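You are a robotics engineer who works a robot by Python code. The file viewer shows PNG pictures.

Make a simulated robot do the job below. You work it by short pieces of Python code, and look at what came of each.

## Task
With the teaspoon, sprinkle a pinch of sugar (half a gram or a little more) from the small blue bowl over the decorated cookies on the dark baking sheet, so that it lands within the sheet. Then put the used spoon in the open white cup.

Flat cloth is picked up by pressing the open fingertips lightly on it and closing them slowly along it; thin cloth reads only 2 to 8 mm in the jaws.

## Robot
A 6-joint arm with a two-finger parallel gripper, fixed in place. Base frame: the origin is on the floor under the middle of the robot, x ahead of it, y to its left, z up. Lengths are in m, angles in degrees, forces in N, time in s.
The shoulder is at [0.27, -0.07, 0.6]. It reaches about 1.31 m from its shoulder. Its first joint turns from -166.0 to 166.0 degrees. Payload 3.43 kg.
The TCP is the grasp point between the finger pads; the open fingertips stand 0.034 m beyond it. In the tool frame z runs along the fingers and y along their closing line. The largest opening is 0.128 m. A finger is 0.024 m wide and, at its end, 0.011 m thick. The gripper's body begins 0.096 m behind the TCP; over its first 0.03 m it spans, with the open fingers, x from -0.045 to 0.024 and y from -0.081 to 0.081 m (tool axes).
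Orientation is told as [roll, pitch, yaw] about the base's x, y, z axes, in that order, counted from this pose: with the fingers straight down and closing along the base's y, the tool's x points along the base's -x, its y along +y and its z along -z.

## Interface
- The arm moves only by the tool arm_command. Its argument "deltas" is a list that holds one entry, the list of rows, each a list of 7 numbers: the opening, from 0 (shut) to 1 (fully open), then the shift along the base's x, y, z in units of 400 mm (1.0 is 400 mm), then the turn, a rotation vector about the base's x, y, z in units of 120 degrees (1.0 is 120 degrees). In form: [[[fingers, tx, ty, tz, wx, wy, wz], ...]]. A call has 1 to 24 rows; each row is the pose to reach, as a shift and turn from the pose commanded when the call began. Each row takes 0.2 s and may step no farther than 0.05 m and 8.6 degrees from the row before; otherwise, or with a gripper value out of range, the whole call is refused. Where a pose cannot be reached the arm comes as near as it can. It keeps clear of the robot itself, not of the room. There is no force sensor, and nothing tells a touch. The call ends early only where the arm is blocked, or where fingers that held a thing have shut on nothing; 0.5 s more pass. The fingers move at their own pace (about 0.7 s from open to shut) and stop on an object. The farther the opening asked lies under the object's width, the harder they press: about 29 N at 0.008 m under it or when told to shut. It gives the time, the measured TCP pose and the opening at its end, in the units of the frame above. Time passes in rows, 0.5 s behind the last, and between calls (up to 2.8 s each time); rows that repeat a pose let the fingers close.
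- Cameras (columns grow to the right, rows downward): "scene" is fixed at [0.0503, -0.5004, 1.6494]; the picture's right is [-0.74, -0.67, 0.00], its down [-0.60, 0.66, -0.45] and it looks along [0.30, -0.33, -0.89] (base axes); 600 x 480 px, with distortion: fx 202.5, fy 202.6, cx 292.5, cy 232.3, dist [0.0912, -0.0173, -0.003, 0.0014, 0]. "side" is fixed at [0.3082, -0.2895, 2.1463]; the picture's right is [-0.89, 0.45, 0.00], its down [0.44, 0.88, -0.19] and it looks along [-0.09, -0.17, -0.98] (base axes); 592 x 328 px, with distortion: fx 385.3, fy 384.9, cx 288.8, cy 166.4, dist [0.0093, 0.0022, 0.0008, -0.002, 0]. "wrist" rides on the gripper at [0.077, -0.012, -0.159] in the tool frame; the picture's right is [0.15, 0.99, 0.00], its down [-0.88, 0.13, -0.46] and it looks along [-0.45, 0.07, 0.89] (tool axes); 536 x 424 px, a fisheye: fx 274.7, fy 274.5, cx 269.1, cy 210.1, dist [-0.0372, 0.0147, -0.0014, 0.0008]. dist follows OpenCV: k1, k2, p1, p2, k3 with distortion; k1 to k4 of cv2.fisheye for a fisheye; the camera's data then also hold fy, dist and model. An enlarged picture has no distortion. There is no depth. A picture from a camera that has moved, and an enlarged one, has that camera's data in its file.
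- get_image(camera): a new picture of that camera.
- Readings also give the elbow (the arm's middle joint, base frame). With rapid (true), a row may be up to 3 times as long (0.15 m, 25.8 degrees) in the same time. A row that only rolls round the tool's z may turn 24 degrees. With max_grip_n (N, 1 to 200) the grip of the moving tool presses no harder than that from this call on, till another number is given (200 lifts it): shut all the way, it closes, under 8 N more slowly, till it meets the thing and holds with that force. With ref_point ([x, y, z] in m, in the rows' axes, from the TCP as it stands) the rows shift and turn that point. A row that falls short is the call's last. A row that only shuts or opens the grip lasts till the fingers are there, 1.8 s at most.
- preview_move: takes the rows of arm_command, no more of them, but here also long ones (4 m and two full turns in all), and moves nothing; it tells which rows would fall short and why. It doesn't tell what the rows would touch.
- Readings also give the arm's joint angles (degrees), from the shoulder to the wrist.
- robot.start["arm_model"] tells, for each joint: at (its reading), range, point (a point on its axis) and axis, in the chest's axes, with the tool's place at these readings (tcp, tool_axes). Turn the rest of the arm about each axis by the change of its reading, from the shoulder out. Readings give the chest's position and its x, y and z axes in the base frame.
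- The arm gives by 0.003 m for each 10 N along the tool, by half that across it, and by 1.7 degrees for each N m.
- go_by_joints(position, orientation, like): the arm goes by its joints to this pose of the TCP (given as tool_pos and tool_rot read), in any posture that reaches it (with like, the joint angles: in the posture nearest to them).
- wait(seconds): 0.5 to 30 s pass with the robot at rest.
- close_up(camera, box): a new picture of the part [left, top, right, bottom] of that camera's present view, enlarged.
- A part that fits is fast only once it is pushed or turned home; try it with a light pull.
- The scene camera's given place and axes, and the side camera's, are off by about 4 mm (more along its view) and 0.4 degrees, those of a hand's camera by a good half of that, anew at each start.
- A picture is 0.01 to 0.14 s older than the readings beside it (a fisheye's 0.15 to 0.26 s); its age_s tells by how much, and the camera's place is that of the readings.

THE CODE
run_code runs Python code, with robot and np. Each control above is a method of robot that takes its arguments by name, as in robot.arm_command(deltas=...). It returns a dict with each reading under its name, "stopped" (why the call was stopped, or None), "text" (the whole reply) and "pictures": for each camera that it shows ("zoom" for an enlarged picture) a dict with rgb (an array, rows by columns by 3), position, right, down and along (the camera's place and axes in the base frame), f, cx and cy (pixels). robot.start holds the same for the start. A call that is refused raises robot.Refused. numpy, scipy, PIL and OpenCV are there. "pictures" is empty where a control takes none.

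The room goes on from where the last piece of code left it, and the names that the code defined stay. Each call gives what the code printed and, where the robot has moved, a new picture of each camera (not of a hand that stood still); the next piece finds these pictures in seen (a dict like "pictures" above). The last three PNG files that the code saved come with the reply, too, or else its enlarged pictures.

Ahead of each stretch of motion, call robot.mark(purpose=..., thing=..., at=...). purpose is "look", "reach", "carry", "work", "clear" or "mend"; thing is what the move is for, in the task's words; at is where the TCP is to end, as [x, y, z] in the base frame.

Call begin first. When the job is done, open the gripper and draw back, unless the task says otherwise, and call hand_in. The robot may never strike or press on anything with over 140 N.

Request:
begin()

```text
The code runs in /workdir/runs/start0.
clock: 0.0
tool_pos: [0.6613, -0.1138, 0.9269]
tool_rot: [0.0, 0.0, 0.0]
finger_gap: 0.1281
joint angles: [6.2, -14.1, 0.0, 107.8, 0.0, 86.3, -6.2]
elbow: [0.1747, -0.0605, 1.1644]
chest position: [0.2704, -0.0003, 0.5983]
chest axes: [[1.0, 0.0, -0.0013], [0.0, 1.0, 0.0008], [0.0013, -0.0008, 1.0]]
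at 0 s; pictures: scene, wrist, side
```

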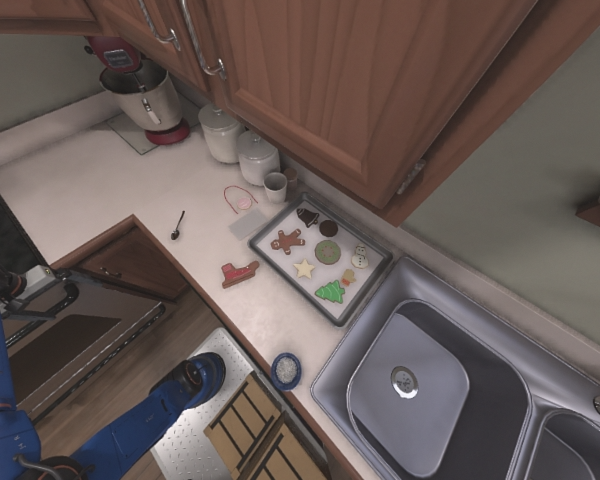

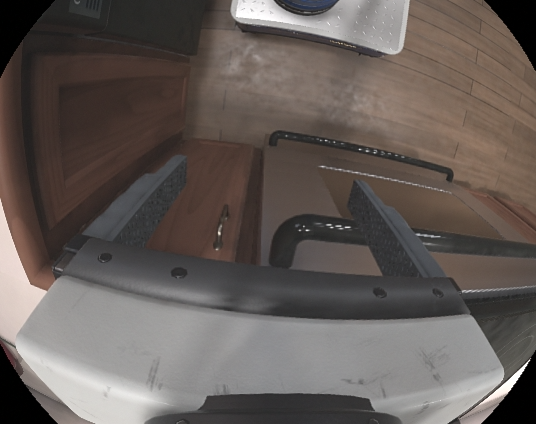

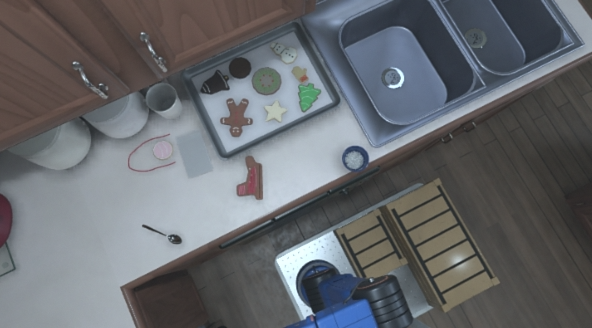

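```python
from PIL import Image
print(robot.start.keys())
print(robot.start['text'])
print(robot.start['arm_model'])
for k,v in robot.start['pictures'].items():
    print(k,{a:b for a,b in v.items() if a!='rgb'})
r=robot.close_up(camera='side',box=[125,200,205,265])
print(r['text'])
print({a:b for a,b in r['pictures']['zoom'].items() if a!='rgb'}, r['pictures']['zoom']['rgb'].shape)
zs=r['pictures']['zoom']
r=robot.close_up(camera='scene',box=[150,200,210,250])
zc=r['pictures']['zoom']
print({a:b for a,b in zc.items() if a!='rgb'})
```

```text
dict_keys(['stopped', 'text', 'clock', 'tool_pos', 'tool_rot', 'finger_gap', 'joint angles', 'elbow', 'chest position', 'chest axes', 'pictures', 'arm_model'])
clock: 0.0
tool_pos: [0.6613, -0.1138, 0.9269]
tool_rot: [0.0, 0.0, 0.0]
finger_gap: 0.1281
joint angles: [6.2, -14.1, 0.0, 107.8, 0.0, 86.3, -6.2]
elbow: [0.1747, -0.0605, 1.1644]
chest position: [0.2704, -0.0003, 0.5983]
chest axes: [[1.0, 0.0, -0.0013], [0.0, 1.0, 0.0008], [0.0013, -0.0008, 1.0]]
{'at': [6.25, -14.12, 0.0, 107.78, 0.01, 86.3, -6.22], 'range': [[-164.0, 164.0], [-84.0, 118.0], [0.0, 0.0], [2.0, 147.0], [-164.0, 164.0], [-115.0, 115.0], [-172.0, 172.0]], 'point': [[-0.0005, -0.0697, -0.1634], [-0.0008, -0.0695, 0.0016], [-0.0426, -0.0649, 0.1681], [-0.097, -0.0586, 0.5675], [0.0606, -0.0759, 0.6026], [0.3895, -0.1119, 0.5818], [0.3897, -0.112, 0.5118]], 'axis': [[0.0013, -0.0008, -1.0], [0.1088, 0.9941, -0.0006], [0.0, 0.0, 0.0], [0.1088, 0.9941, -0.0006], [0.9921, -0.1087, -0.0625], [0.1088, 0.9941, -0.0005], [0.002, -0.0007, -1.0]], 'slides': [False, False, False, False, False, False, False], 'tcp': [0.39, -0.1121, 0.3308], 'tool_axes': [[-1.0, 0.0006, -0.002], [0.0006, 1.0, -0.0007], [0.002, -0.0007, -1.0]]}
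scene {'position': array([ 0.0503, -0.5004,  1.6494]), 'right': array([-0.7416, -0.6708,  0.    ]), 'down': array([-0.5993,  0.6626, -0.4492]), 'along': array([ 0.3014, -0.3332, -0.8934]), 'f': 202.5, 'cx': 292.5, 'cy': 232.3, 'fy': 202.6, 'dist': array([ 0.0912, -0.0173, -0.003 ,  0.0014,  0.    ]), 'model': 'radial', 'age_s': 0.098}
wrist {'position': array([ 0.5858, -0.1243,  1.0861]), 'right': array([-0.1469,  0.9891,  0.0024]), 'down': array([0.8812, 0.1298, 0.4545]), 'along': array([ 0.4492,  0.0689, -0.8908]), 'f': 274.7, 'cx': 269.1, 'cy': 210.1, 'fy': 274.5, 'dist': array([-0.0372,  0.0147, -0.0014,  0.0008]), 'model': 'fisheye', 'age_s': 0.212}
side {'position': array([ 0.3082, -0.2895,  2.1463]), 'right': array([-0.8949,  0.4462,  0.    ]), 'down': array([ 0.4377,  0.878 , -0.1938]), 'along': array([-0.0865, -0.1735, -0.981 ]), 'f': 385.3, 'cx': 288.8, 'cy': 166.4, 'fy': 384.9, 'dist': array([ 0.0093,  0.0022,  0.0008, -0.002 ,  0.    ]), 'model': 'radial', 'age_s': 0.095}
5.05 times; it has an f, cx and cy of its own
{'position': array([ 0.3082, -0.2895,  2.1463]), 'right': array([-0.8949,  0.4462,  0.    ]), 'down': array([ 0.4377,  0.878 , -0.1938]), 'along': array([-0.0865, -0.1735, -0.981 ]), 'f': 1945.6, 'cx': 918.5, 'cy': -169.0, 'age_s': 0.095} (328, 592, 3)
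{'position': array([ 0.0503, -0.5004,  1.6494]), 'right': array([-0.7416, -0.6708,  0.    ]), 'down': array([-0.5993,  0.6626, -0.4492]), 'along': array([ 0.3014, -0.3332, -0.8934]), 'f': 1969.6, 'cx': 1364.2, 'cy': 307.6, 'age_s': 0.098}
at 0 s; pictures: 002_zoom.png, 003_zoom.png
```

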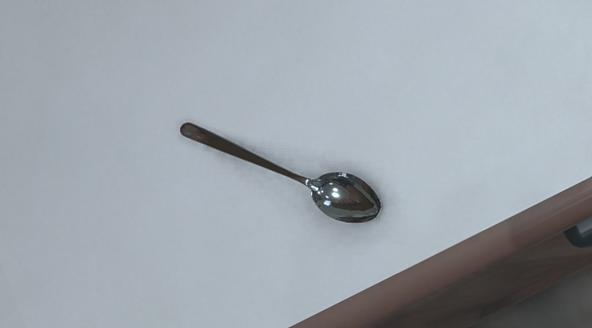

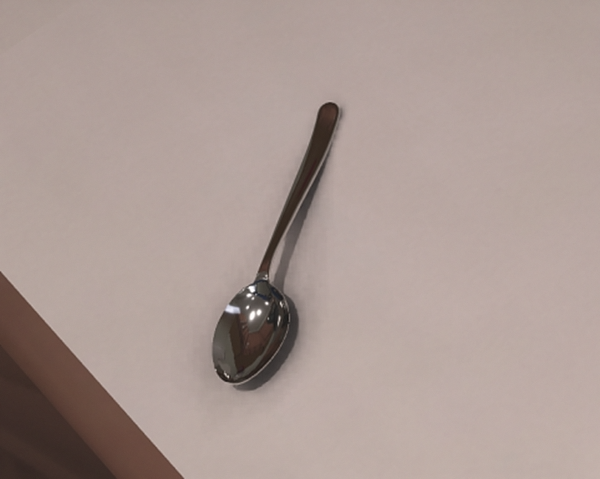

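```python
import cv2
def ray(p,u,v):
    if 'model' in p and p.get('dist') is not None:
        K=np.array([[p['f'],0,p['cx']],[0,p.get('fy',p['f']),p['cy']],[0,0,1.]])
        pt=np.array([[[u,v]]],float)
        if p['model']=='fisheye':
            x,y=cv2.fisheye.undistortPoints(pt,K,np.array(p['dist'],float))[0,0]
        else:
            x,y=cv2.undistortPointsIter(pt,K,np.array(p['dist'],float),None,None,(3,100,1e-9))[0,0]
    else:
        x=(u-p['cx'])/p['f'];y=(v-p['cy'])/p['f']
    d=p['along']+x*p['right']+y*p['down']
    return np.array(p['position']),d/np.linalg.norm(d)
def tri(*rs):
    A=np.zeros((3,3));b=np.zeros(3)
    for o,d in rs:
        M=np.eye(3)-np.outer(d,d);A+=M;b+=M@o
    x=np.linalg.solve(A,b)
    e=[np.linalg.norm(np.cross(x-o,d)) for o,d in rs]
    return x,np.round(e,4)
def atz(p,u,v,z):
    o,d=ray(p,u,v);return o+d*(z-o[2])/d[2]
def proj(p,X):
    X=np.atleast_2d(np.array(X,float))-p['position']
    C=np.stack([X@p['right'],X@p['down'],X@p['along']],1)
    K=np.array([[p['f'],0,p['cx']],[0,p.get('fy',p['f']),p['cy']],[0,0,1.]])
    if p.get('model')=='fisheye':
        return cv2.fisheye.projectPoints(C[None],np.zeros(3),np.zeros(3),K,np.array(p['dist'],float))[0][0]
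    if p.get('model')=='radial':
        return cv2.projectPoints(C,np.zeros(3),np.zeros(3),K,np.array(p['dist'],float))[0][:,0]
    return np.stack([C[:,0]/C[:,2]*p['f']+p['cx'],C[:,1]/C[:,2]*p['f']+p['cy']],1)
np.set_printoptions(precision=4,suppress=True)
print('handle end',tri(ray(zs,181,127),ray(zc,330,102)))
print('neck',tri(ray(zs,309,183),ray(zc,263,277)))
print('tip',tri(ray(zs,380,211),ray(zc,230,384)))
bs=robot.close_up(camera='side',box=[325,133,385,183])['pictures']['zoom']
bc=robot.close_up(camera='scene',box=[256,346,316,396])['pictures']['zoom']
```

```text
handle end (array([ 0.6941, -0.5427,  0.9256]), array([0.0006, 0.0006]))
neck (array([ 0.6338, -0.4743,  0.9358]), array([0.0008, 0.0008]))
tip (array([ 0.6008, -0.4386,  0.9382]), array([0.0003, 0.0003]))
at 0 s; pictures: 004_zoom.png, 005_zoom.png
```

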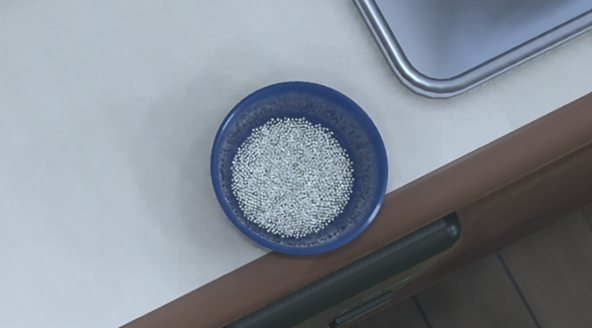

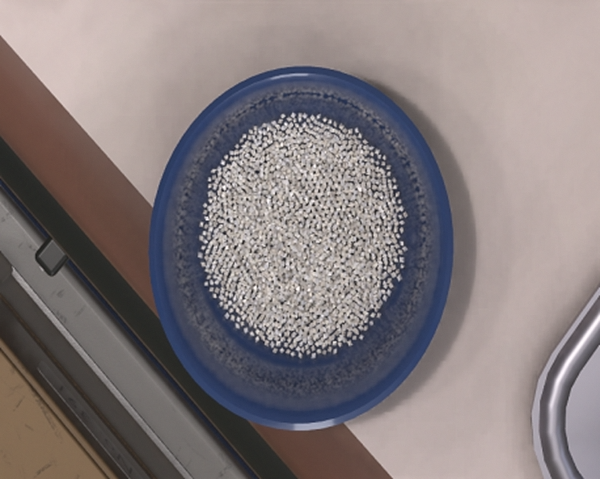

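```python
cs=robot.close_up(camera='side',box=[125,70,205,130])['pictures']['zoom']
cc=robot.close_up(camera='scene',box=[240,155,320,215])['pictures']['zoom']
```

```text
at 0 s; pictures: 006_zoom.png, 007_zoom.png
```

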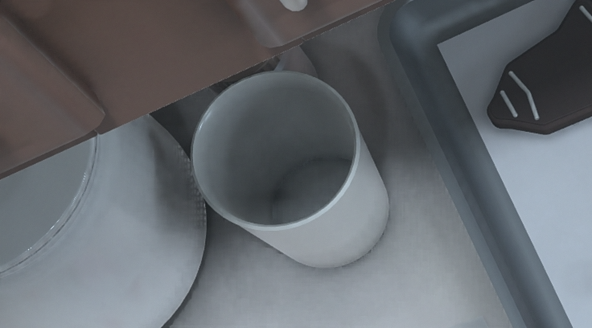

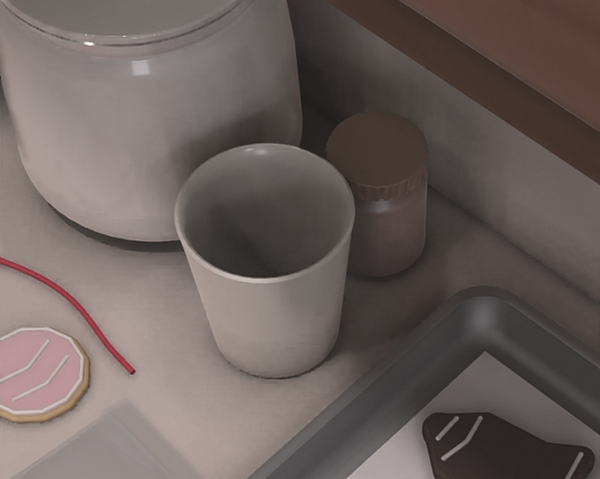

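```python
ts=robot.close_up(camera='side',box=[170,10,350,170])['pictures']['zoom']
tc=robot.close_up(camera='scene',box=[235,185,405,335])['pictures']['zoom']
```

```text
at 0 s; pictures: 008_zoom.png, 009_zoom.png
```

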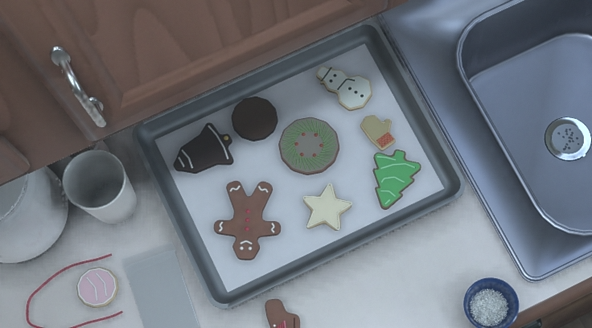

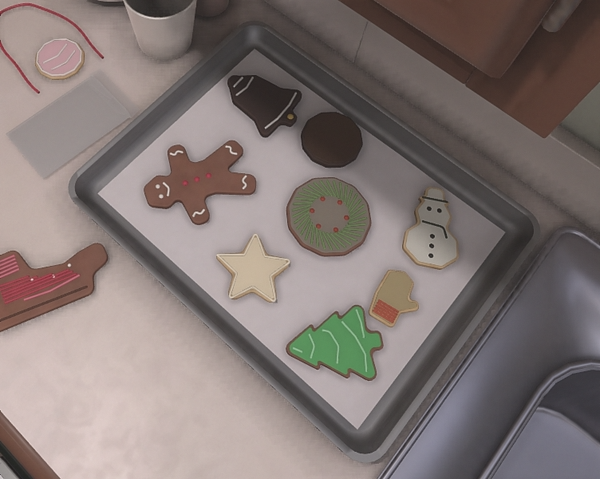

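```python
for n,a,b in [('paper c1',(155,139),(254,49)),('paper c2',(365,43),(505,232)),('paper c3',(444,188),(357,429)),('paper c4',(227,291),(98,193)),
 ('bag c1',(122,259),(101,70)),('star',(329,184),(289,262)),('wreath',(309,145),(328,215))]:
    print(n,tri(ray(ts,*a),ray(tc,*b)))
print('paper c1',tri(ray(cs,438,44),ray(cc,485,351)))
from scipy.optimize import least_squares
def fitcircle(obs,x0):
    def res(x):
        r=[]
        for p,pts in obs:
            for u,v in pts:
                P=atz(p,u,v,x[2]);r.append(np.hypot(P[0]-x[0],P[1]-x[1])-x[3])
        return r
    s=least_squares(res,x0);return s.x,np.round(s.fun,4)
print('cup rim',fitcircle([(cs,[(192,155),(275,70),(359,145),(275,230),(215,98),(335,92),(338,200),(213,208)]),(cc,[(175,212),(262,143),(355,210),(265,283),(200,164),(325,162),(330,258),(200,262)])],[0.5,-0.9,1.03,0.045]))
print('bowl rim',fitcircle([(bs,[(210,167),(299,81),(388,170),(299,255)]),(bc,[(149,258),(300,66),(453,240),(300,430)])],[0.05,-0.45,0.97,0.045]))
print('sugar',fitcircle([(bs,[(231,177),(292,118),(353,177),(292,238)]),(bc,[(199,240),(303,113),(406,232),(303,357)])],[0.05,-0.45,0.97,0.045]))
es=robot.close_up(camera='side',box=[0,0,330,180])['pictures']['zoom']
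ec=robot.close_up(camera='scene',box=[130,0,450,260])['pictures']['zoom']
```

```text
paper c1 (array([ 0.3591, -0.9225,  0.9262]), array([0.0029, 0.0029]))
paper c2 (array([-0.0257, -0.9187,  0.9332]), array([0.0037, 0.0037]))
paper c3 (array([-0.0209, -0.6286,  0.9547]), array([0.001, 0.001]))
paper c4 (array([ 0.3596, -0.636 ,  0.9308]), array([0.0014, 0.0014]))
bag c1 (array([ 0.4889, -0.7615,  0.9224]), array([0.0013, 0.0013]))
star (array([ 0.1373, -0.7219,  0.9352]), array([0.0021, 0.0021]))
wreath (array([ 0.1383, -0.7935,  0.9423]), array([0.0024, 0.0024]))
paper c1 (array([ 0.3597, -0.9236,  0.9237]), array([0.002, 0.002]))
cup rim (array([ 0.4637, -0.8572,  1.0194,  0.0474]), array([-0.0001,  0.0021, -0.0004, -0.001 ,  0.0015,  0.0003, -0.0008,
       -0.0004,  0.0007, -0.001 , -0.0004,  0.001 ,  0.0009, -0.0026,
       -0.0003,  0.0005]))
bowl rim (array([ 0.0079, -0.4274,  0.9718,  0.0421]), array([-0.0007,  0.0002,  0.0012,  0.0005, -0.0003,  0.0007, -0.0006,
       -0.0011]))
sugar (array([ 0.0079, -0.427 ,  0.9503,  0.0294]), array([-0.0008,  0.0001,  0.0011,  0.0006,  0.    ,  0.0006, -0.0002,
       -0.0013]))
at 0 s; pictures: 010_zoom.png, 011_zoom.png
```

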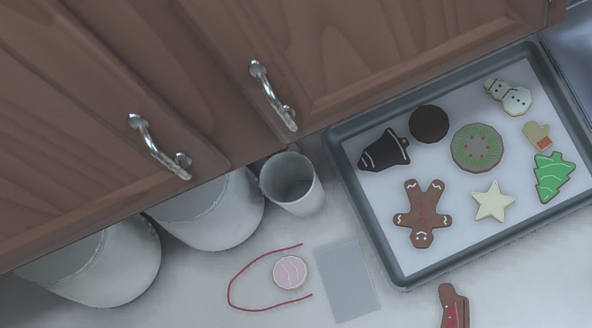

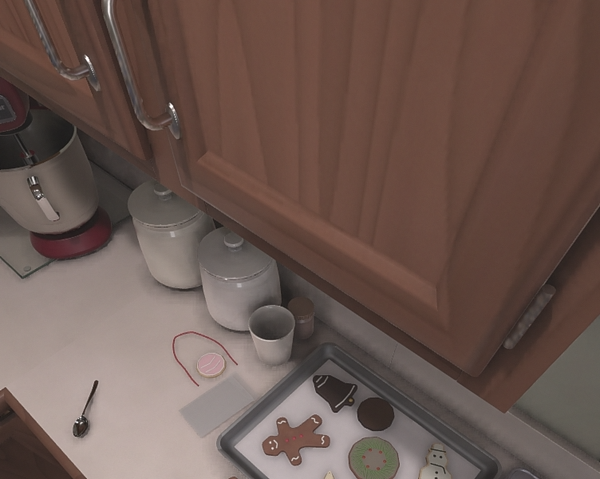

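```python
print('handle mount',tri(ray(es,288,112),ray(ec,174,120)))
print('handle mount2',tri(ray(es,183,160),ray(ec,91,72)))
print('door corner',tri(ray(es,283,146),ray(ec,182,186)))
print('panel corner',tri(ray(es,310,115),ray(ec,197,162)))
S=robot.start['pictures']
print('counter corner',tri(ray(S['side'],121,287),ray(S['scene'],133,214)))
a1=robot.close_up(camera='side',box=[85,260,165,320])['pictures']['zoom']
a2=robot.close_up(camera='scene',box=[105,190,165,240])['pictures']['zoom']
```

```text
handle mount (array([ 0.3722, -0.6974,  1.4713]), array([0.0006, 0.0006]))
handle mount2 (array([ 0.4898, -0.6977,  1.4704]), array([0.0012, 0.0012]))
door corner (array([ 0.4002, -0.704 ,  1.4012]), array([0.0009, 0.0009]))
panel corner (array([ 0.3548, -0.6989,  1.4449]), array([0.0001, 0.0001]))
counter corner (array([ 0.8215, -0.4002,  0.925 ]), array([0.0016, 0.0016]))
at 0 s; pictures: 012_zoom.png, 013_zoom.png
```

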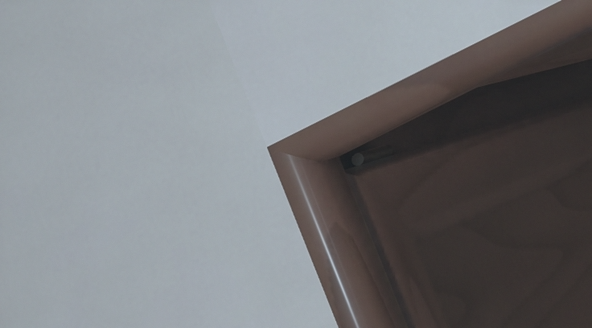

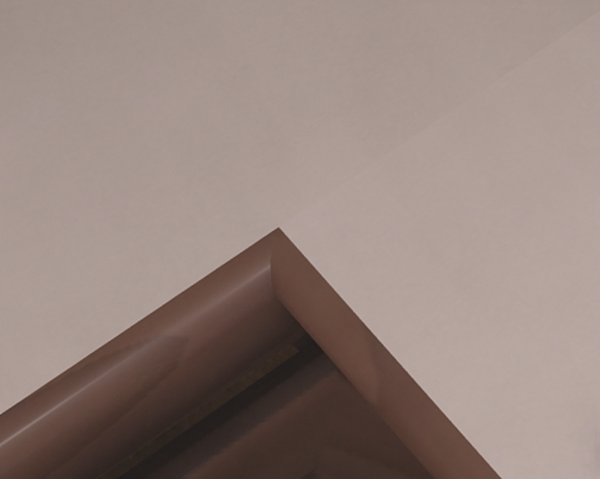

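```python
a3=robot.close_up(camera='side',box=[115,120,275,210])['pictures']['zoom']
a4=robot.close_up(camera='scene',box=[195,175,305,295])['pictures']['zoom']
```

```text
at 0 s; pictures: 014_zoom.png, 015_zoom.png
```

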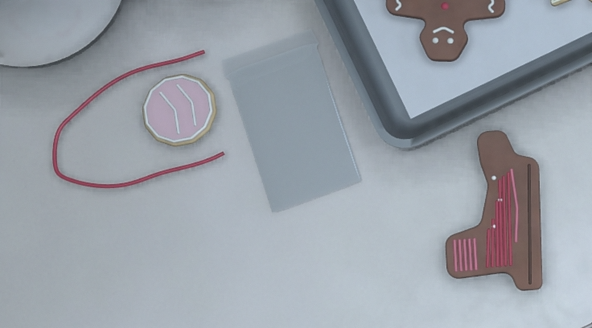

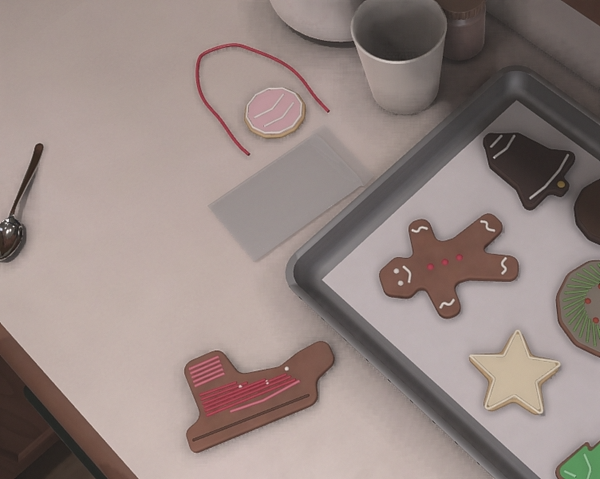

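```python
print('counter corner',tri(ray(a1,267.5,147.5),ray(a2,279,227.5)))
for n,a,b in [('rib1',(204,52),(328,111)),('rib2',(224,154),(249,154)),('bag',(273,212),(208,206)),('bag',(361,181),(254,262)),('paper',(411,119),(323,280)),('dot',(494,178),(286,368.5)),('dot',(494,226),(240,386))]:
    print(n,tri(ray(a3,*a),ray(a4,*b)))
h1=robot.close_up(camera='scene',box=[0,220,200,480])['pictures']['zoom']
h2=robot.close_up(camera='side',box=[200,160,520,328])['pictures']['zoom']
h3=robot.close_up(camera='scene',box=[272,354,302,388])['pictures']['zoom']
```

```text
counter corner (array([ 0.8254, -0.4017,  0.9229]), array([0.0014, 0.0014]))
rib1 (array([ 0.5016, -0.7761,  0.9224]), array([0.0007, 0.0007]))
rib2 (array([ 0.5226, -0.682 ,  0.9232]), array([0.0002, 0.0002]))
bag (array([ 0.5038, -0.6131,  0.9276]), array([0., 0.]))
bag (array([ 0.4229, -0.6035,  0.9275]), array([0.0004, 0.0004]))
paper (array([ 0.3599, -0.6355,  0.9261]), array([0.0002, 0.0002]))
dot (array([ 0.3165, -0.5515,  0.938 ]), array([0.0001, 0.0001]))
dot (array([ 0.3348, -0.5131,  0.9382]), array([0., 0.]))
at 0 s; pictures: 016_zoom.png, 017_zoom.png, 018_zoom.png
```

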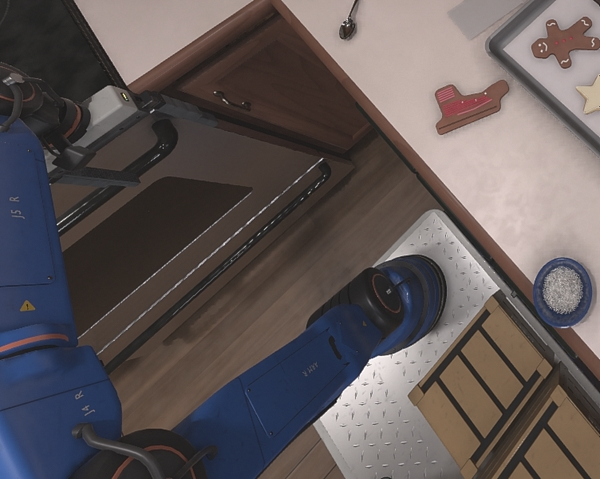

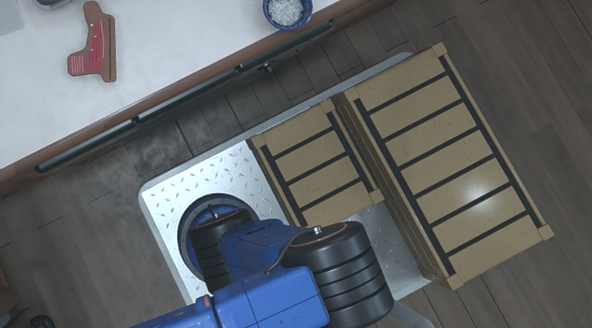

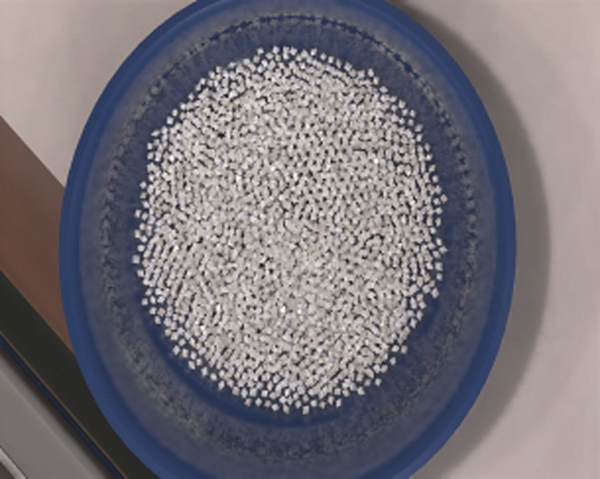

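```python
from scipy.spatial.transform import Rotation as Rot, Slerp
zs=robot.close_up(camera='side',box=[132,217,192,251])['pictures']['zoom']
zc=robot.close_up(camera='scene',box=[156,207,200,243])['pictures']['zoom']
def mask(p,th):
    g=p['rgb'].astype(float).mean(2)
    m=(g<th).astype(np.uint8)
    n,l,st,_=cv2.connectedComponentsWithStats(m)
    c=np.array(m.shape[::-1])/2
    best=max(range(1,n),key=lambda i: st[i,4]*(st[i,0]>0 and st[i,0]+st[i,2]<m.shape[1]))
    cnt=cv2.findContours((l==best).astype(np.uint8),cv2.RETR_EXTERNAL,cv2.CHAIN_APPROX_NONE)[0][0][:,0]
    return cnt
c1=mask(zs,105);c2=mask(zc,85)
P1=np.array([atz(zs,u,v,0.931) for u,v in c1])
E=np.array([0.6941,-0.5427,0]);T=np.array([0.6008,-0.4386,0]);h=(T-E)/np.linalg.norm(T-E);n=np.array([-h[1],h[0],0])
P2=np.array([atz(zc,u,v,0.931) for u,v in c2])
for s in np.arange(0.002,0.142,0.006):
    out=[]
    rs=[]
    for P,p in((P1,zs),(P2,zc)):
        k=np.abs((P-E)@h-s)<0.0006
        if k.sum()<2: continue
        t=(P[k]-E)@n
        out.append((round(1000*(t.max()-t.min()),1),round(500*(t.max()+t.min()),1)))
        X=E+h*s+n*(t.max()+t.min())/2+[0,0,0.931];d=X-p['position'];rs.append((p['position'],d/np.linalg.norm(d)))
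    if len(rs)==2:
        # solve in the (n,z) plane
        A=[];b=[]
        for o,d in rs:
            sl=(d@n)/d[2];A.append([1,-sl]);b.append((o-E)@n-sl*o[2])
        print(round(s,3),out,np.linalg.solve(A,b))
AM=robot.start['arm_model'];CP=np.array(robot.start['chest position']);CA=np.array(robot.start['chest axes']).T
JI=[0,1,3,4,5,6]
def fk(q):
    R=np.eye(3);t=np.zeros(3);pts=[]
    for i in range(7):
        p=np.array(AM['point'][i]);a=np.array(AM['axis'][i])
        pts.append(CP+CA@(R@p+t))
        if np.linalg.norm(a)<0.5: continue
        Ri=Rot.from_rotvec(a/np.linalg.norm(a)*np.radians(q[i]-AM['at'][i])).as_matrix()
        t=R@(p-Ri@p)+t;R=R@Ri
    return CP+CA@(R@np.array(AM['tcp'])+t),CA@R@np.array(AM['tool_axes']).T,np.array(pts)
def ik(p,R,q0):
    q0=np.array(q0,float)
    def res(x):
        q=q0.copy();q[JI]=x;P,RR,_=fk(q)
        return np.r_[P-p,0.3*Rot.from_matrix(RR@R.T).as_rotvec()]
    s=least_squares(res,q0[JI]);q=q0.copy();q[JI]=s.x;return q,np.linalg.norm(s.fun)
def ori(az,th,roll=0):
    a=np.radians(az);t=np.radians(th);h=np.array([np.cos(a),np.sin(a),0]);Z=np.array([0,0,1.])
    z=np.sin(t)*h-np.cos(t)*Z;x=np.cos(t)*h+np.sin(t)*Z
    return Rot.from_rotvec(h*np.radians(roll)).as_matrix()@np.stack([x,np.cross(z,x),z],1)
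q0=robot.start['joint angles'];print(fk(q0)[:2])
for th in (0,10,15,20,25):
    for z in (0.955,1.03):
        print(th,z,ik(np.array([0.682,-0.53,z]),ori(132,th),q0))
```

```text
0.008 [(np.float64(8.8), np.float64(0.3)), (np.float64(8.7), np.float64(3.8))] [-0.0004  0.9243]
0.014 [(np.float64(8.7), np.float64(0.4)), (np.float64(8.5), np.float64(4.1))] [-0.0003  0.9239]
0.02 [(np.float64(8.4), np.float64(0.2)), (np.float64(8.2), np.float64(3.9))] [-0.0005  0.924 ]
0.026 [(np.float64(8.0), np.float64(0.0)), (np.float64(8.0), np.float64(3.4))] [-0.0006  0.9245]
0.032 [(np.float64(7.7), np.float64(-0.1)), (np.float64(7.8), np.float64(2.8))] [-0.0006  0.9256]
0.038 [(np.float64(7.1), np.float64(-0.2)), (np.float64(7.0), np.float64(1.8))] [-0.0006  0.927 ]
0.044 [(np.float64(6.5), np.float64(-0.4)), (np.float64(6.4), np.float64(0.9))] [-0.0006  0.9286]
0.05 [(np.float64(5.7), np.float64(-0.5)), (np.float64(5.8), np.float64(-0.1))] [-0.0006  0.9301]
0.056 [(np.float64(5.4), np.float64(-0.6)), (np.float64(4.9), np.float64(-1.0))] [-0.0005  0.9317]
0.062 [(np.float64(4.8), np.float64(-0.7)), (np.float64(4.5), np.float64(-1.9))] [-0.0005  0.9332]
0.068 [(np.float64(4.3), np.float64(-0.9)), (np.float64(3.9), np.float64(-2.7))] [-0.0006  0.9344]
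0.074 [(np.float64(3.8), np.float64(-1.0)), (np.float64(3.4), np.float64(-3.6))] [-0.0006  0.9358]
0.08 [(np.float64(3.5), np.float64(-1.2)), (np.float64(3.5), np.float64(-4.3))] [-0.0006  0.9368]
0.086 [(np.float64(3.9), np.float64(-1.2)), (np.float64(4.4), np.float64(-4.2))] [-0.0007  0.9365]
0.092 [(np.float64(5.8), np.float64(-1.5)), (np.float64(11.0), np.float64(-0.3))] [-0.0018  0.9286]
0.098 [(np.float64(19.1), np.float64(-1.3)), (np.float64(24.2), np.float64(-1.6))] [-0.0013  0.9315]
0.104 [(np.float64(24.5), np.float64(-1.4)), (np.float64(30.2), np.float64(-0.7))] [-0.0015  0.9298]
0.11 [(np.float64(24.8), np.float64(-2.8)), (np.float64(32.9), np.float64(-0.3))] [-0.0033  0.9262]
0.116 [(np.float64(28.1), np.float64(-1.3)), (np.float64(33.0), np.float64(0.0))] [-0.0016  0.9285]
0.122 [(np.float64(26.5), np.float64(-1.3)), (np.float64(30.3), np.float64(0.6))] [-0.0017  0.9274]
0.128 [(np.float64(22.4), np.float64(-1.3)), (np.float64(26.7), np.float64(0.4))] [-0.0017  0.9277]
0.134 [(np.float64(15.4), np.float64(-1.5)), (np.float64(19.6), np.float64(1.1))] [-0.002   0.9261]
(array([ 0.6609, -0.1124,  0.9282]), array([[-1.    ,  0.0001, -0.    ],
       [ 0.0001,  1.    ,  0.    ],
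       [ 0.    ,  0.    , -1.    ]]))
0 0.955 (array([48.139 ,  8.6551,  0.    , 81.0818, -0.    , 90.2623, -0.1431]), np.float64(8.386347872518585e-10))
0 1.03 (array([48.1386, 10.1051,  0.    , 70.2902, -0.    , 99.6039, -0.1434]), np.float64(2.1887605227992375e-09))
10 0.955 (array([ 48.1301,  13.2617,   0.    ,  75.4774,  -0.0223, 101.2601,
        -0.1369]), np.float64(2.1115937432531846e-09))
10 1.03 (array([ 48.1298,  14.9568,   0.    ,  64.1738,  -0.0235, 110.8686,
        -0.1413]), np.float64(6.814551564772139e-09))
15 0.955 (array([ 48.1262,  15.55  ,   0.    ,  72.8726,  -0.033 , 106.5766,
        -0.1359]), np.float64(2.9780210703776316e-09))
15 1.03 (array([ 48.1259,  17.3535,   0.    ,  61.3224,  -0.0354, 116.3232,
        -0.1426]), np.float64(1.1074201316406233e-08))
20 0.955 (array([ 48.1226,  17.8056,   0.    ,  70.4311,  -0.0436, 111.7625,
        -0.1362]), np.float64(3.889657156145942e-09))
20 1.03 (array([ 48.1223,  19.7037,   0.    ,  58.6516,  -0.0478, 121.6439,
        -0.1455]), np.float64(1.6793519850954045e-08))
25 0.955 (array([ 48.1193,  20.0109,   0.    ,  68.1791,  -0.0546, 116.8092,
        -0.1379]), np.float64(4.6316917155491715e-09))
25 1.03 (array([ 48.119 ,  21.9849,   0.    ,  56.199 ,  -0.0611, 126.8153,
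        -0.1502]), np.float64(2.346449763402394e-08))
at 0 s; pictures: 019_zoom.png, 020_zoom.png
```

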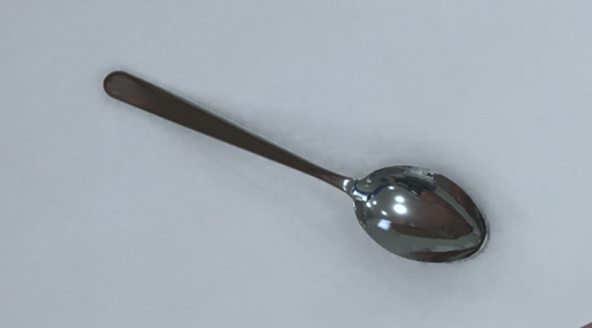

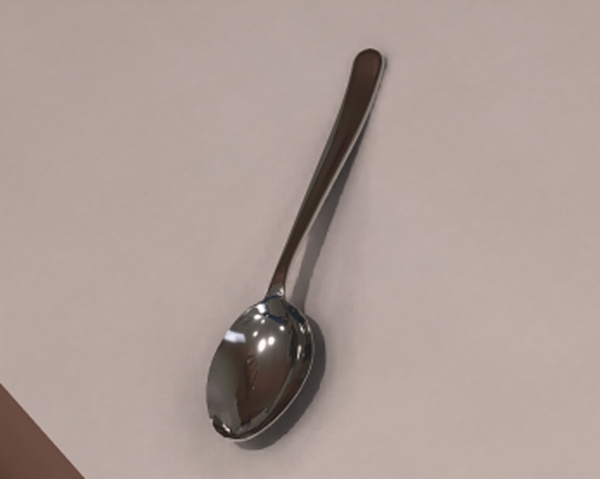

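```python
fL0=robot.close_up(camera='wrist',box=[130,140,220,211])['pictures']['zoom']
fR0=robot.close_up(camera='wrist',box=[320,165,410,236])['pictures']['zoom']
for p in (fL0,fR0): print({a:b for a,b in p.items() if a!='rgb'})
R0=np.diag([-1.,1,-1]);p0=np.array(robot.start['tool_pos'])
for sy,p in ((-1,fL0),(1,fR0)):
    print(proj(p,[p0+R0@np.array([x,sy*y,0.034]) for x in (0.012,-0.012) for y in (0.064,0.075)]))
```

```text
{'position': array([ 0.5858, -0.1243,  1.0861]), 'right': array([-0.1469,  0.9891,  0.0024]), 'down': array([0.8812, 0.1298, 0.4545]), 'along': array([ 0.4492,  0.0689, -0.8908]), 'f': 1355.0, 'cx': 780.6, 'cy': 462.2, 'age_s': 0.212}
{'position': array([ 0.5858, -0.1243,  1.0861]), 'right': array([-0.1469,  0.9891,  0.0024]), 'down': array([0.8812, 0.1298, 0.4545]), 'along': array([ 0.4492,  0.0689, -0.8908]), 'f': 1382.0, 'cx': -259.9, 'cy': 322.5, 'age_s': 0.212}
[[349.1488 195.2636]
 [272.335  184.3708]
 [348.5432 347.0747]
 [275.7285 337.3052]]
[[169.2627 173.5057]
 [240.4965 183.6072]
 [125.3952 315.8989]
 [193.2479 325.0026]]
at 0 s; pictures: 021_zoom.png, 022_zoom.png
```

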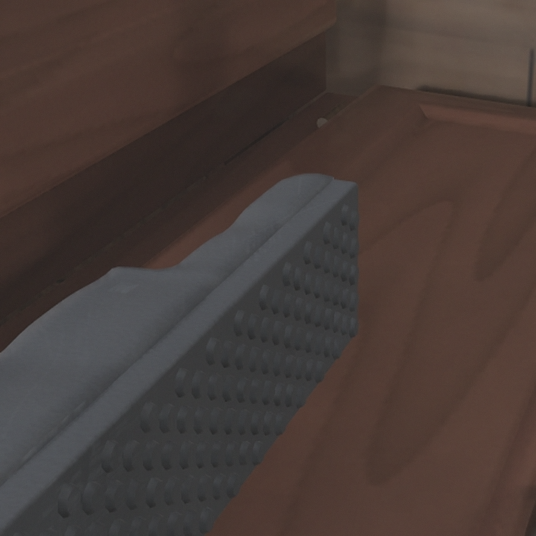

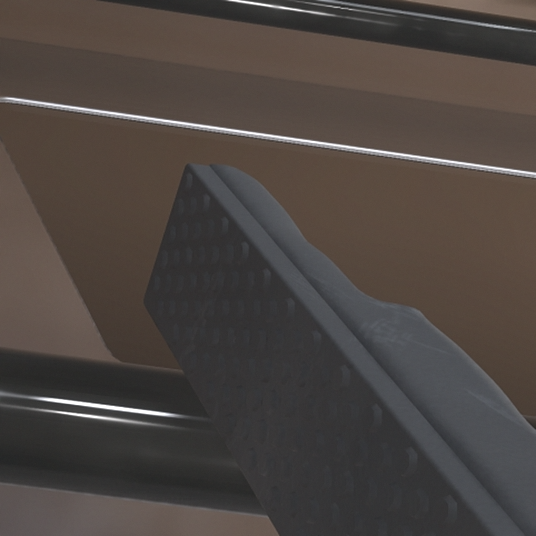

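```python
from scipy.interpolate import PchipInterpolator, CubicSpline
cmd={'p':p0.copy(),'R':R0.copy(),'g':1.0};last=robot.start
def Rof(r): return Rot.from_euler('xyz',r['tool_rot'],degrees=True).as_matrix()@R0
def rows_of(poses):
    rows=[]
    for p,R,g in poses:
        rows.append([float(g)]+list(map(float,(p-cmd['p'])/0.4))+list(map(float,np.degrees(Rot.from_matrix(R@cmd['R'].T).as_rotvec())/120)))
    return rows
def check(poses,verbose=True):
    q=np.array(last['joint angles'],float);pp,RR=cmd['p'],cmd['R']
    for p,R,g in poses:
        q,e=ik(p,R,q);pts=fk(q)[2]
        if verbose: print(np.round(p,3),'step %.3f %.1f'%(np.linalg.norm(p-pp),np.degrees(Rot.from_matrix(R@RR.T).magnitude())),np.round(q[JI]),'wr',np.round(pts[5],2),'el',np.round(pts[3],2),'g %.2f'%g)
        pp,RR=p,R
    print(robot.preview_move(deltas=[rows_of(poses)])['text'])
def run(poses,**kw):
    global last
    r=robot.arm_command(deltas=[rows_of(poses)],**kw)
    cmd['p'],cmd['R'],cmd['g']=poses[-1][0].copy(),poses[-1][1].copy(),poses[-1][2]
    last=r;print(r['text']);print('stopped',r['stopped'],'err',np.array(r['tool_pos'])-cmd['p'],np.degrees(Rot.from_matrix(Rof(r)@cmd['R'].T).as_rotvec()))
    return r
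def ease(n,a=0.25):
    t=np.arange(1,n+1)/n
    v=1/(1-a)
    return np.where(t<a,v*t*t/(2*a),np.where(t>1-a,1-v*(1-t)**2/(2*a),v*(t-a/2)))
def path(way,n,a=0.25):
    W=[(cmd['p'],cmd['R'],cmd['g'])]+way
    d=[0]
    for A,B in zip(W[:-1],W[1:]):
        d.append(d[-1]+max(1e-4,np.hypot(np.linalg.norm(B[0]-A[0]),0.25*Rot.from_matrix(B[1]@A[1].T).magnitude())))
    d=np.array(d)/d[-1]
    X=np.array([np.r_[w[0],Rot.from_matrix(w[1]@cmd['R'].T).as_rotvec(),w[2]] for w in W])
    f=PchipInterpolator(d,X)
    return [(x[:3],Rot.from_rotvec(x[3:6]).as_matrix()@cmd['R'],float(np.clip(x[6],0,1))) for x in f(ease(n,a))]
# wrist camera correction from the fingertip corners
def fitcam(obs):
    def res(x):
        r=[]
        for p,pos,R,X,uv in obs:
            r+=list((proj(corr(p,R,x),pos+R@np.array(X))[0]-uv)/1.0)
        return r+list(x[:3]/0.0025)+list(x[3:]/np.radians(0.25))
    s=least_squares(res,np.zeros(6),x_scale=0.001);return s.x,s.fun
def corr(p,R,x=None):
    x=CAMX if x is None else x
    q=dict(p);D=Rot.from_rotvec(R@x[3:]).as_matrix()
    q['position']=p['position']+R@x[:3]
    for k in ('right','down','along'): q[k]=D@p[k]
    return q
OBS=[(fL0,p0,R0,(0.012,-0.064,0.034),(358,183)),(fL0,p0,R0,(-0.012,-0.064,0.034),(358,334)),(fR0,p0,R0,(0.012,0.064,0.034),(189,163)),(fR0,p0,R0,(-0.012,0.064,0.034),(144,301))]
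CAMX,e=fitcam(OBS);print(CAMX,e)
G=E+h*0.042
P=path([(np.array([0.662,-0.24,1.015]),ori(162,3),0.7),(np.array([0.662,-0.40,1.04]),ori(140,6),0.35)],11)
check(P)
robot.mark(purpose='reach',thing='teaspoon',at=[0.672,-0.518,0.958])
r1=run(P)
```

```text
[-0.0016 -0.0016  0.0017 -0.0002 -0.006   0.0018] [ 0.6955 -1.4188  0.1374  1.473  -0.3141 -3.0316 -0.6066  3.2307 -0.646
 -0.6591  0.6768 -0.0507 -1.3703  0.4221]
[ 0.661 -0.119  0.932] step 0.008 0.8 [  7. -14. 107.  -0.  87.  -6.] wr [ 0.66 -0.12  1.18] el [ 0.18 -0.06  1.17] g 0.99
[ 0.661 -0.136  0.948] step 0.023 2.4 [  9. -13. 105.  -0.  89.  -6.] wr [ 0.66 -0.14  1.2 ] el [ 0.18 -0.06  1.17] g 0.95
[ 0.662 -0.163  0.973] step 0.037 4.1 [ 13. -12. 101.  -0.  92.  -6.] wr [ 0.67 -0.16  1.22] el [ 0.19 -0.05  1.17] g 0.88
[ 0.662 -0.196  0.995] step 0.039 4.6 [ 18. -11.  97.  -0.  96.  -6.] wr [ 0.67 -0.2   1.25] el [ 0.21 -0.05  1.17] g 0.80
[ 0.662 -0.229  1.012] step 0.037 4.8 [22. -9. 94. -0. 98. -6.] wr [ 0.67 -0.23  1.26] el [ 0.23 -0.05  1.17] g 0.73
[ 0.662 -0.264  1.021] step 0.036 4.9 [ 26.  -7.  91.  -0. 100.  -5.] wr [ 0.68 -0.27  1.27] el [ 0.25 -0.06  1.17] g 0.65
[ 0.662 -0.299  1.029] step 0.037 5.0 [ 30.  -5.  88.  -0. 101.  -4.] wr [ 0.68 -0.31  1.28] el [ 0.27 -0.07  1.17] g 0.57
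[ 0.662 -0.337  1.036] step 0.038 5.2 [ 34.  -3.  85.  -0. 103.  -3.] wr [ 0.68 -0.35  1.29] el [ 0.29 -0.08  1.17] g 0.49
[ 0.662 -0.371  1.039] step 0.035 4.8 [ 37.  -0.  82.  -0. 104.  -1.] wr [ 0.68 -0.39  1.29] el [ 0.3  -0.1   1.17] g 0.41
[ 0.662 -0.393  1.04 ] step 0.021 2.9 [ 39.   1.  80.  -0. 105.  -0.] wr [ 0.68 -0.41  1.29] el [ 0.32 -0.11  1.17] g 0.37
[ 0.662 -0.4    1.04 ] step 0.007 1.0 [ 40.   2.  79.  -0. 105.  -0.] wr [ 0.68 -0.42  1.29] el [ 0.32 -0.11  1.17] g 0.35
every row is in reach
clock: 3.6
tool_pos: [0.6635, -0.3981, 1.0423]
tool_rot: [0.2, 6.0, -39.7]
finger_gap: 0.0462
joint angles: [40.0, 1.7, 0.0, 79.0, 0.1, 105.2, -0.2]
elbow: [0.317, -0.1112, 1.1693]
joints allow a turn about the tool's z of: [170.0, -170.0]
chest position: [0.2705, -0.0007, 0.5982]
chest axes: [[1.0, 0.0, -0.0015], [0.0, 1.0, 0.0015], [0.0015, -0.0015, 1.0]]
stopped None err [0.0015 0.0019 0.0023] [ 0.1527 -0.1275  0.2791]
at 4 s; pictures: scene, wrist, side
```

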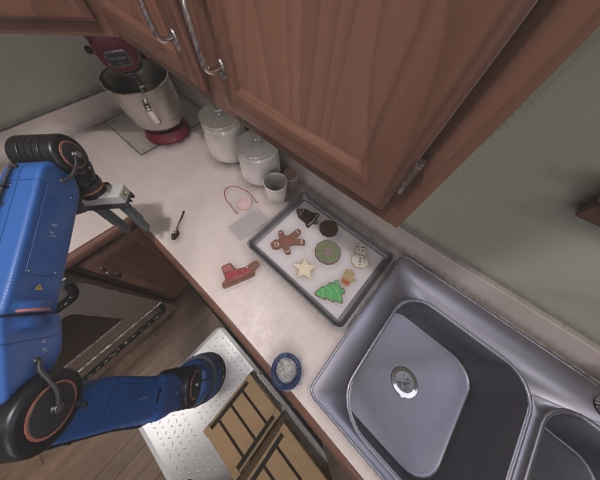

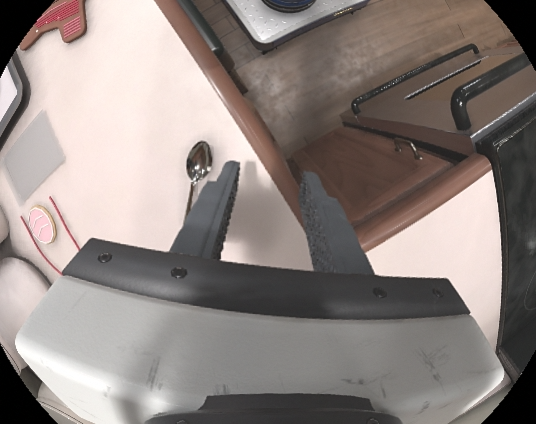

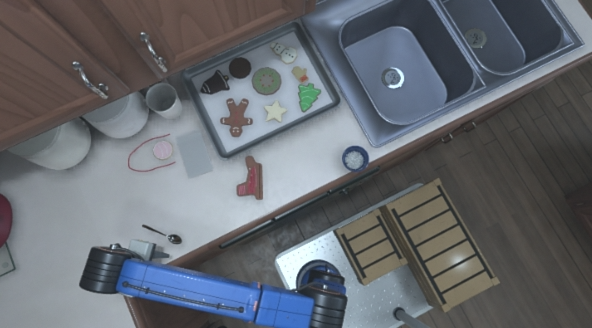

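```python
def cu(cam,box): return robot.close_up(camera=cam,box=[int(round(b)) for b in box])['pictures']['zoom']
w1=seen['wrist'];R1=Rof(r1);p1=np.array(r1['tool_pos'])
w1a=cu('wrist',[165,130,255,220]);w1b=cu('wrist',[10,110,110,270]);w1c=cu('wrist',[220,140,330,230])
print(fk(r1['joint angles'])[0], p1, R1.T@(w1a['position']-p1), R0.T@(fL0['position']-p0))
print(proj(corr(w1c,R1),[p1+R1@np.array([x,y,0.034]) for y in (-0.0231,0.0231) for x in (0.012,-0.012)]))
```

```text
[ 0.6606 -0.3973  1.044 ] [ 0.6635 -0.3981  1.0423] [ 0.0783 -0.0119 -0.1573] [ 0.0755 -0.0105 -0.1592]
[[116.3791 180.6655]
 [101.2132 321.8563]
 [411.8877 222.3971]
 [381.5474 359.3622]]
at 4 s; pictures: 026_zoom.png, 027_zoom.png, 028_zoom.png
```

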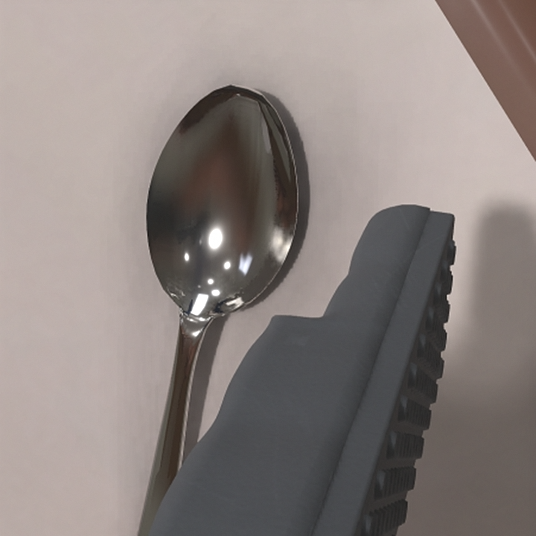

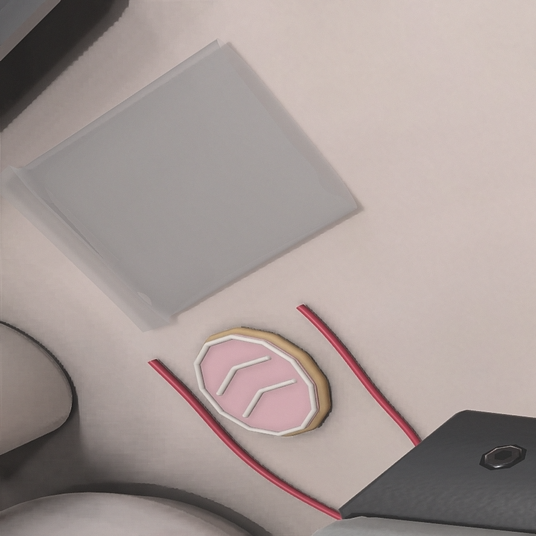

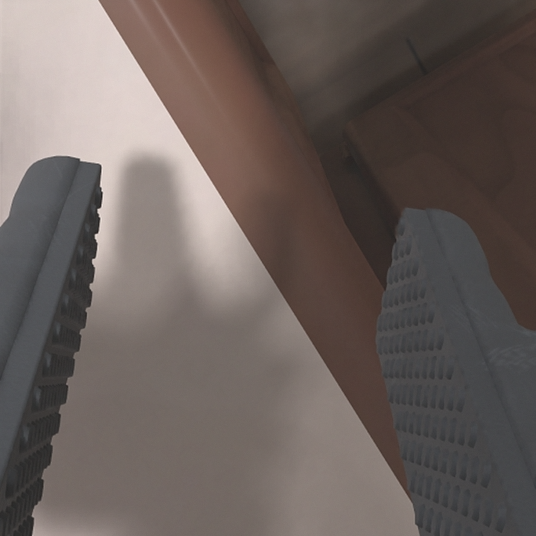

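```python
def camR(p): return np.stack([p['right'],p['down'],p['along']],1)
CT=Rot.from_matrix([R0.T@camR(fL0),R1.T@camR(w1a)]).mean().as_matrix();print(R0.T@camR(fL0),R1.T@camR(w1a),sep='\n')
CPOS=np.array([0.077,-0.012,-0.159])
def toolof(p):
    R=Rot.from_matrix(camR(p)@CT.T).as_matrix();return p['position']-R@CPOS,R
print(toolof(fL0)[0],toolof(w1a)[0],np.degrees(Rot.from_matrix(toolof(w1a)[1]@cmd['R'].T).as_rotvec()))
OBS=[(fL0,(0.012,-0.064),(358,183)),(fL0,(-0.012,-0.064),(358,334)),(fR0,(0.012,0.064),(189,163)),(fR0,(-0.012,0.064),(144,301)),
 (w1c,(0.012,-0.0228),(102,163)),(w1c,(0.012,0.0228),(406,207)),(w1a,(0.012,-0.0228),(455,214))]
def res(x):
    r=[]
    for p,X,uv in OBS:
        pos,R=toolof(p)
        r+=list(proj(corr(p,R,x[:6]),pos+R@np.array([X[0]+np.sign(X[0])*x[7],X[1]+np.sign(X[1])*x[6],0.034]))[0]-uv)
    return r+list(x[:3]/0.002)+list(x[3:6]/np.radians(0.25))+[x[6]/0.002,x[7]/0.001]
s=least_squares(res,np.zeros(8),x_scale=0.001);print(s.x,s.fun);CAMX=s.x[:6]
def W(p): return corr(p,toolof(p)[1])
print('tip',tri(ray(W(w1a),233,85),ray(zs,488,246),ray(zc,228,439)))
print('tip w+scene',tri(ray(W(w1a),233,85),ray(zc,228,439)))
print('tip w+side',tri(ray(W(w1a),233,85),ray(zs,488,246)))
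print('rib2',tri(ray(W(w1b),300,308),ray(a3,224,154),ray(a4,249,154)))
print('rib1',tri(ray(W(w1b),153,361),ray(a3,204,52),ray(a4,328,111)))
print('bag',tri(ray(W(w1b),361,209),ray(a3,273,212),ray(a4,208,206)))
```

```text
[[ 0.1469 -0.8812 -0.4492]
 [ 0.9891  0.1298  0.0689]
 [-0.0024 -0.4545  0.8908]]
[[ 0.1475 -0.8793 -0.4529]
 [ 0.989   0.1314  0.0671]
 [ 0.0006 -0.4579  0.8891]]
[ 0.6625 -0.1121  0.927 ] [ 0.6626 -0.3974  1.0409] [ 0.0254 -0.1773  0.3036]
[-0.0015 -0.0003 -0.003  -0.0009 -0.0035  0.0021  0.0016 -0.    ] [ 0.0527  0.0774 -0.4818 -0.999  -0.4477 -1.327   0.4172  1.231   0.1867
  1.1601  0.0534 -0.0481  0.1963  0.0749 -0.7745 -0.1558 -1.4801 -0.2146
 -0.8072  0.4798  0.7763 -0.0438]
tip (array([ 0.6029, -0.4383,  0.9366]), array([0.0023, 0.0025, 0.0003]))
tip w+scene (array([ 0.6038, -0.4393,  0.9366]), array([0.001, 0.001]))
tip w+side (array([ 0.6031, -0.4389,  0.9333]), array([0.0023, 0.0023]))
rib2 (array([ 0.5249, -0.6835,  0.9192]), array([0.0016, 0.0017, 0.0004]))
rib1 (array([ 0.5035, -0.7777,  0.9186]), array([0.001 , 0.0014, 0.001 ]))
bag (array([ 0.5072, -0.6147,  0.9201]), array([0.0012, 0.0022, 0.0013]))
at 4 s; pictures: none, as the robot has not moved
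```

```python
OFF=np.array([0.001,0.002,0.001])
Rg=ori(131.3,14)
tipc=np.array([0.668,-0.512,0.950])
pg=tipc-0.034*Rg[:,2]-OFF
P=path([(np.array([0.670,-0.49,1.018]),ori(133,11),0.28),(pg,Rg,0.26)],7,0.35)
check(P)
r2=run(P)
w2=seen['wrist']
w2a=cu('wrist',[215,60,325,170]);w2b=cu('wrist',[215,140,325,250])
```

```text
[ 0.663 -0.407  1.04 ] step 0.007 0.7 [ 41.   3.  79.   0. 105.  -0.] wr [ 0.68 -0.43  1.29] el [ 0.32 -0.12  1.17] g 0.34
[ 0.665 -0.428  1.038] step 0.021 2.0 [ 42.   5.  77.   0. 106.   0.] wr [ 0.69 -0.45  1.29] el [ 0.34 -0.13  1.17] g 0.33
[ 0.667 -0.457  1.031] step 0.030 2.8 [ 44.   7.  74.   0. 107.   0.] wr [ 0.69 -0.48  1.28] el [ 0.35 -0.15  1.16] g 0.30
[ 0.669 -0.483  1.021] step 0.028 2.6 [ 46.  10.  72.   0. 109.   1.] wr [ 0.7  -0.52  1.27] el [ 0.37 -0.17  1.16] g 0.28
[ 0.671 -0.505  1.005] step 0.027 2.2 [ 47.  12.  71.   0. 109.   1.] wr [ 0.71 -0.54  1.25] el [ 0.38 -0.19  1.15] g 0.27
[ 0.672 -0.517  0.988] step 0.021 1.4 [ 48.  14.  71.   0. 108.   1.] wr [ 0.71 -0.56  1.23] el [ 0.39 -0.2   1.15] g 0.26
[ 0.672 -0.52   0.982] step 0.007 0.5 [ 48.  14.  72.   0. 108.   0.] wr [ 0.71 -0.57  1.23] el [ 0.39 -0.21  1.14] g 0.26
every row is in reach
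clock: 5.7
tool_pos: [0.6741, -0.5187, 0.9845]
tool_rot: [-0.3, 14.1, -48.7]
finger_gap: 0.0334
joint angles: [48.0, 13.6, 0.0, 71.6, 0.0, 108.6, 0.7]
elbow: [0.3886, -0.2005, 1.1483]
joints allow a turn about the tool's z of: [170.0, -170.0]
chest position: [0.2703, -0.0014, 0.599]
chest axes: [[1.0, -0.0001, -0.0015], [0.0001, 1.0, 0.002], [0.0015, -0.002, 1.0]]
stopped None err [0.0017 0.0015 0.0025] [-0.117   0.2846  0.0728]
at 6 s; pictures: scene, wrist, side, 031_zoom.png, 032_zoom.png
```

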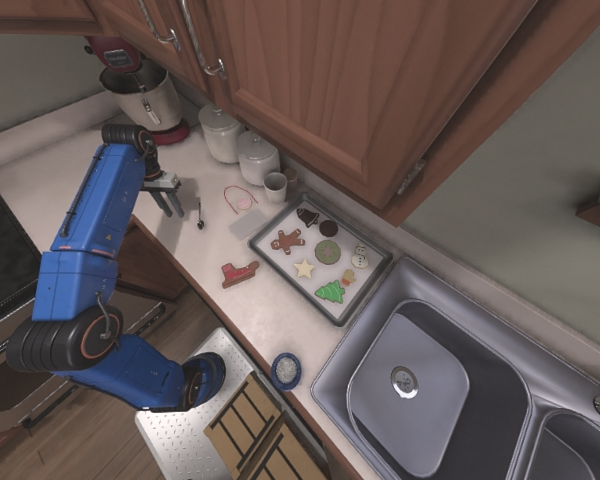

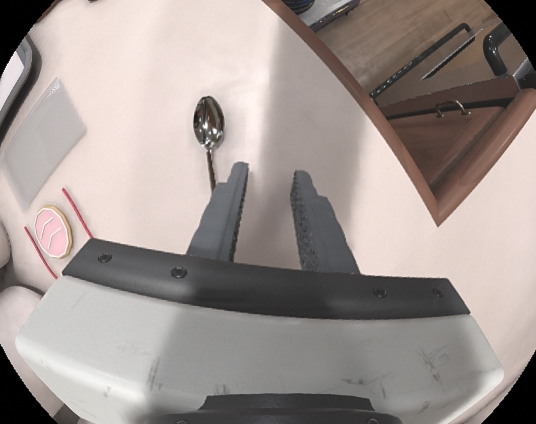

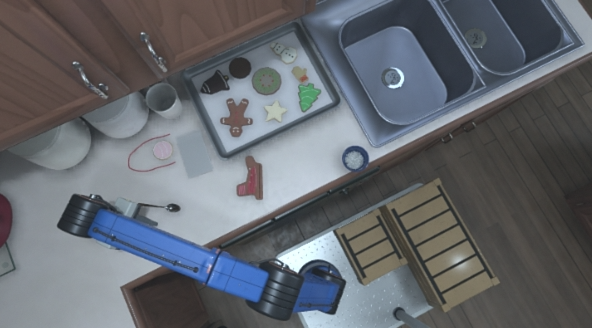

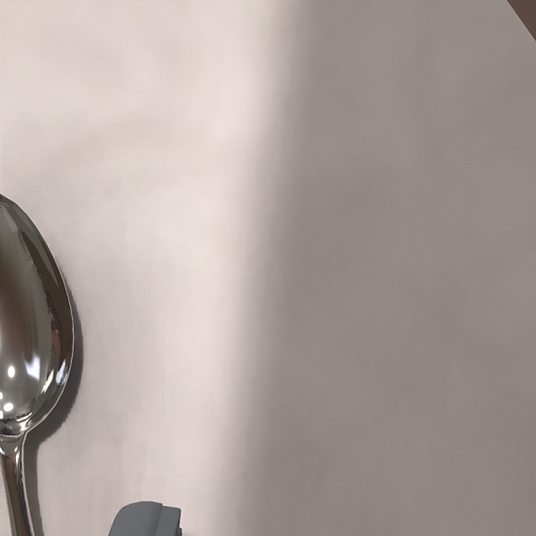

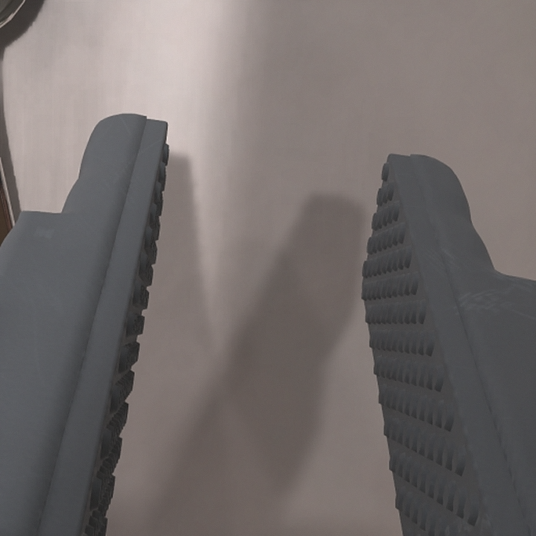

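```python
w2a=cu('wrist',[160,88,270,198]);zs2=cu('side',[128,190,188,224]);zc2=cu('scene',[177,194,223,232])
print(toolof(w2a))
```

```text
(array([ 0.6735, -0.5176,  0.9835]), array([[-0.6382,  0.752 , -0.165 ],
       [ 0.7305,  0.6591,  0.1788],
       [ 0.2432, -0.0064, -0.97  ]]))
at 6 s; pictures: 034_zoom.png, 035_zoom.png, 036_zoom.png
```

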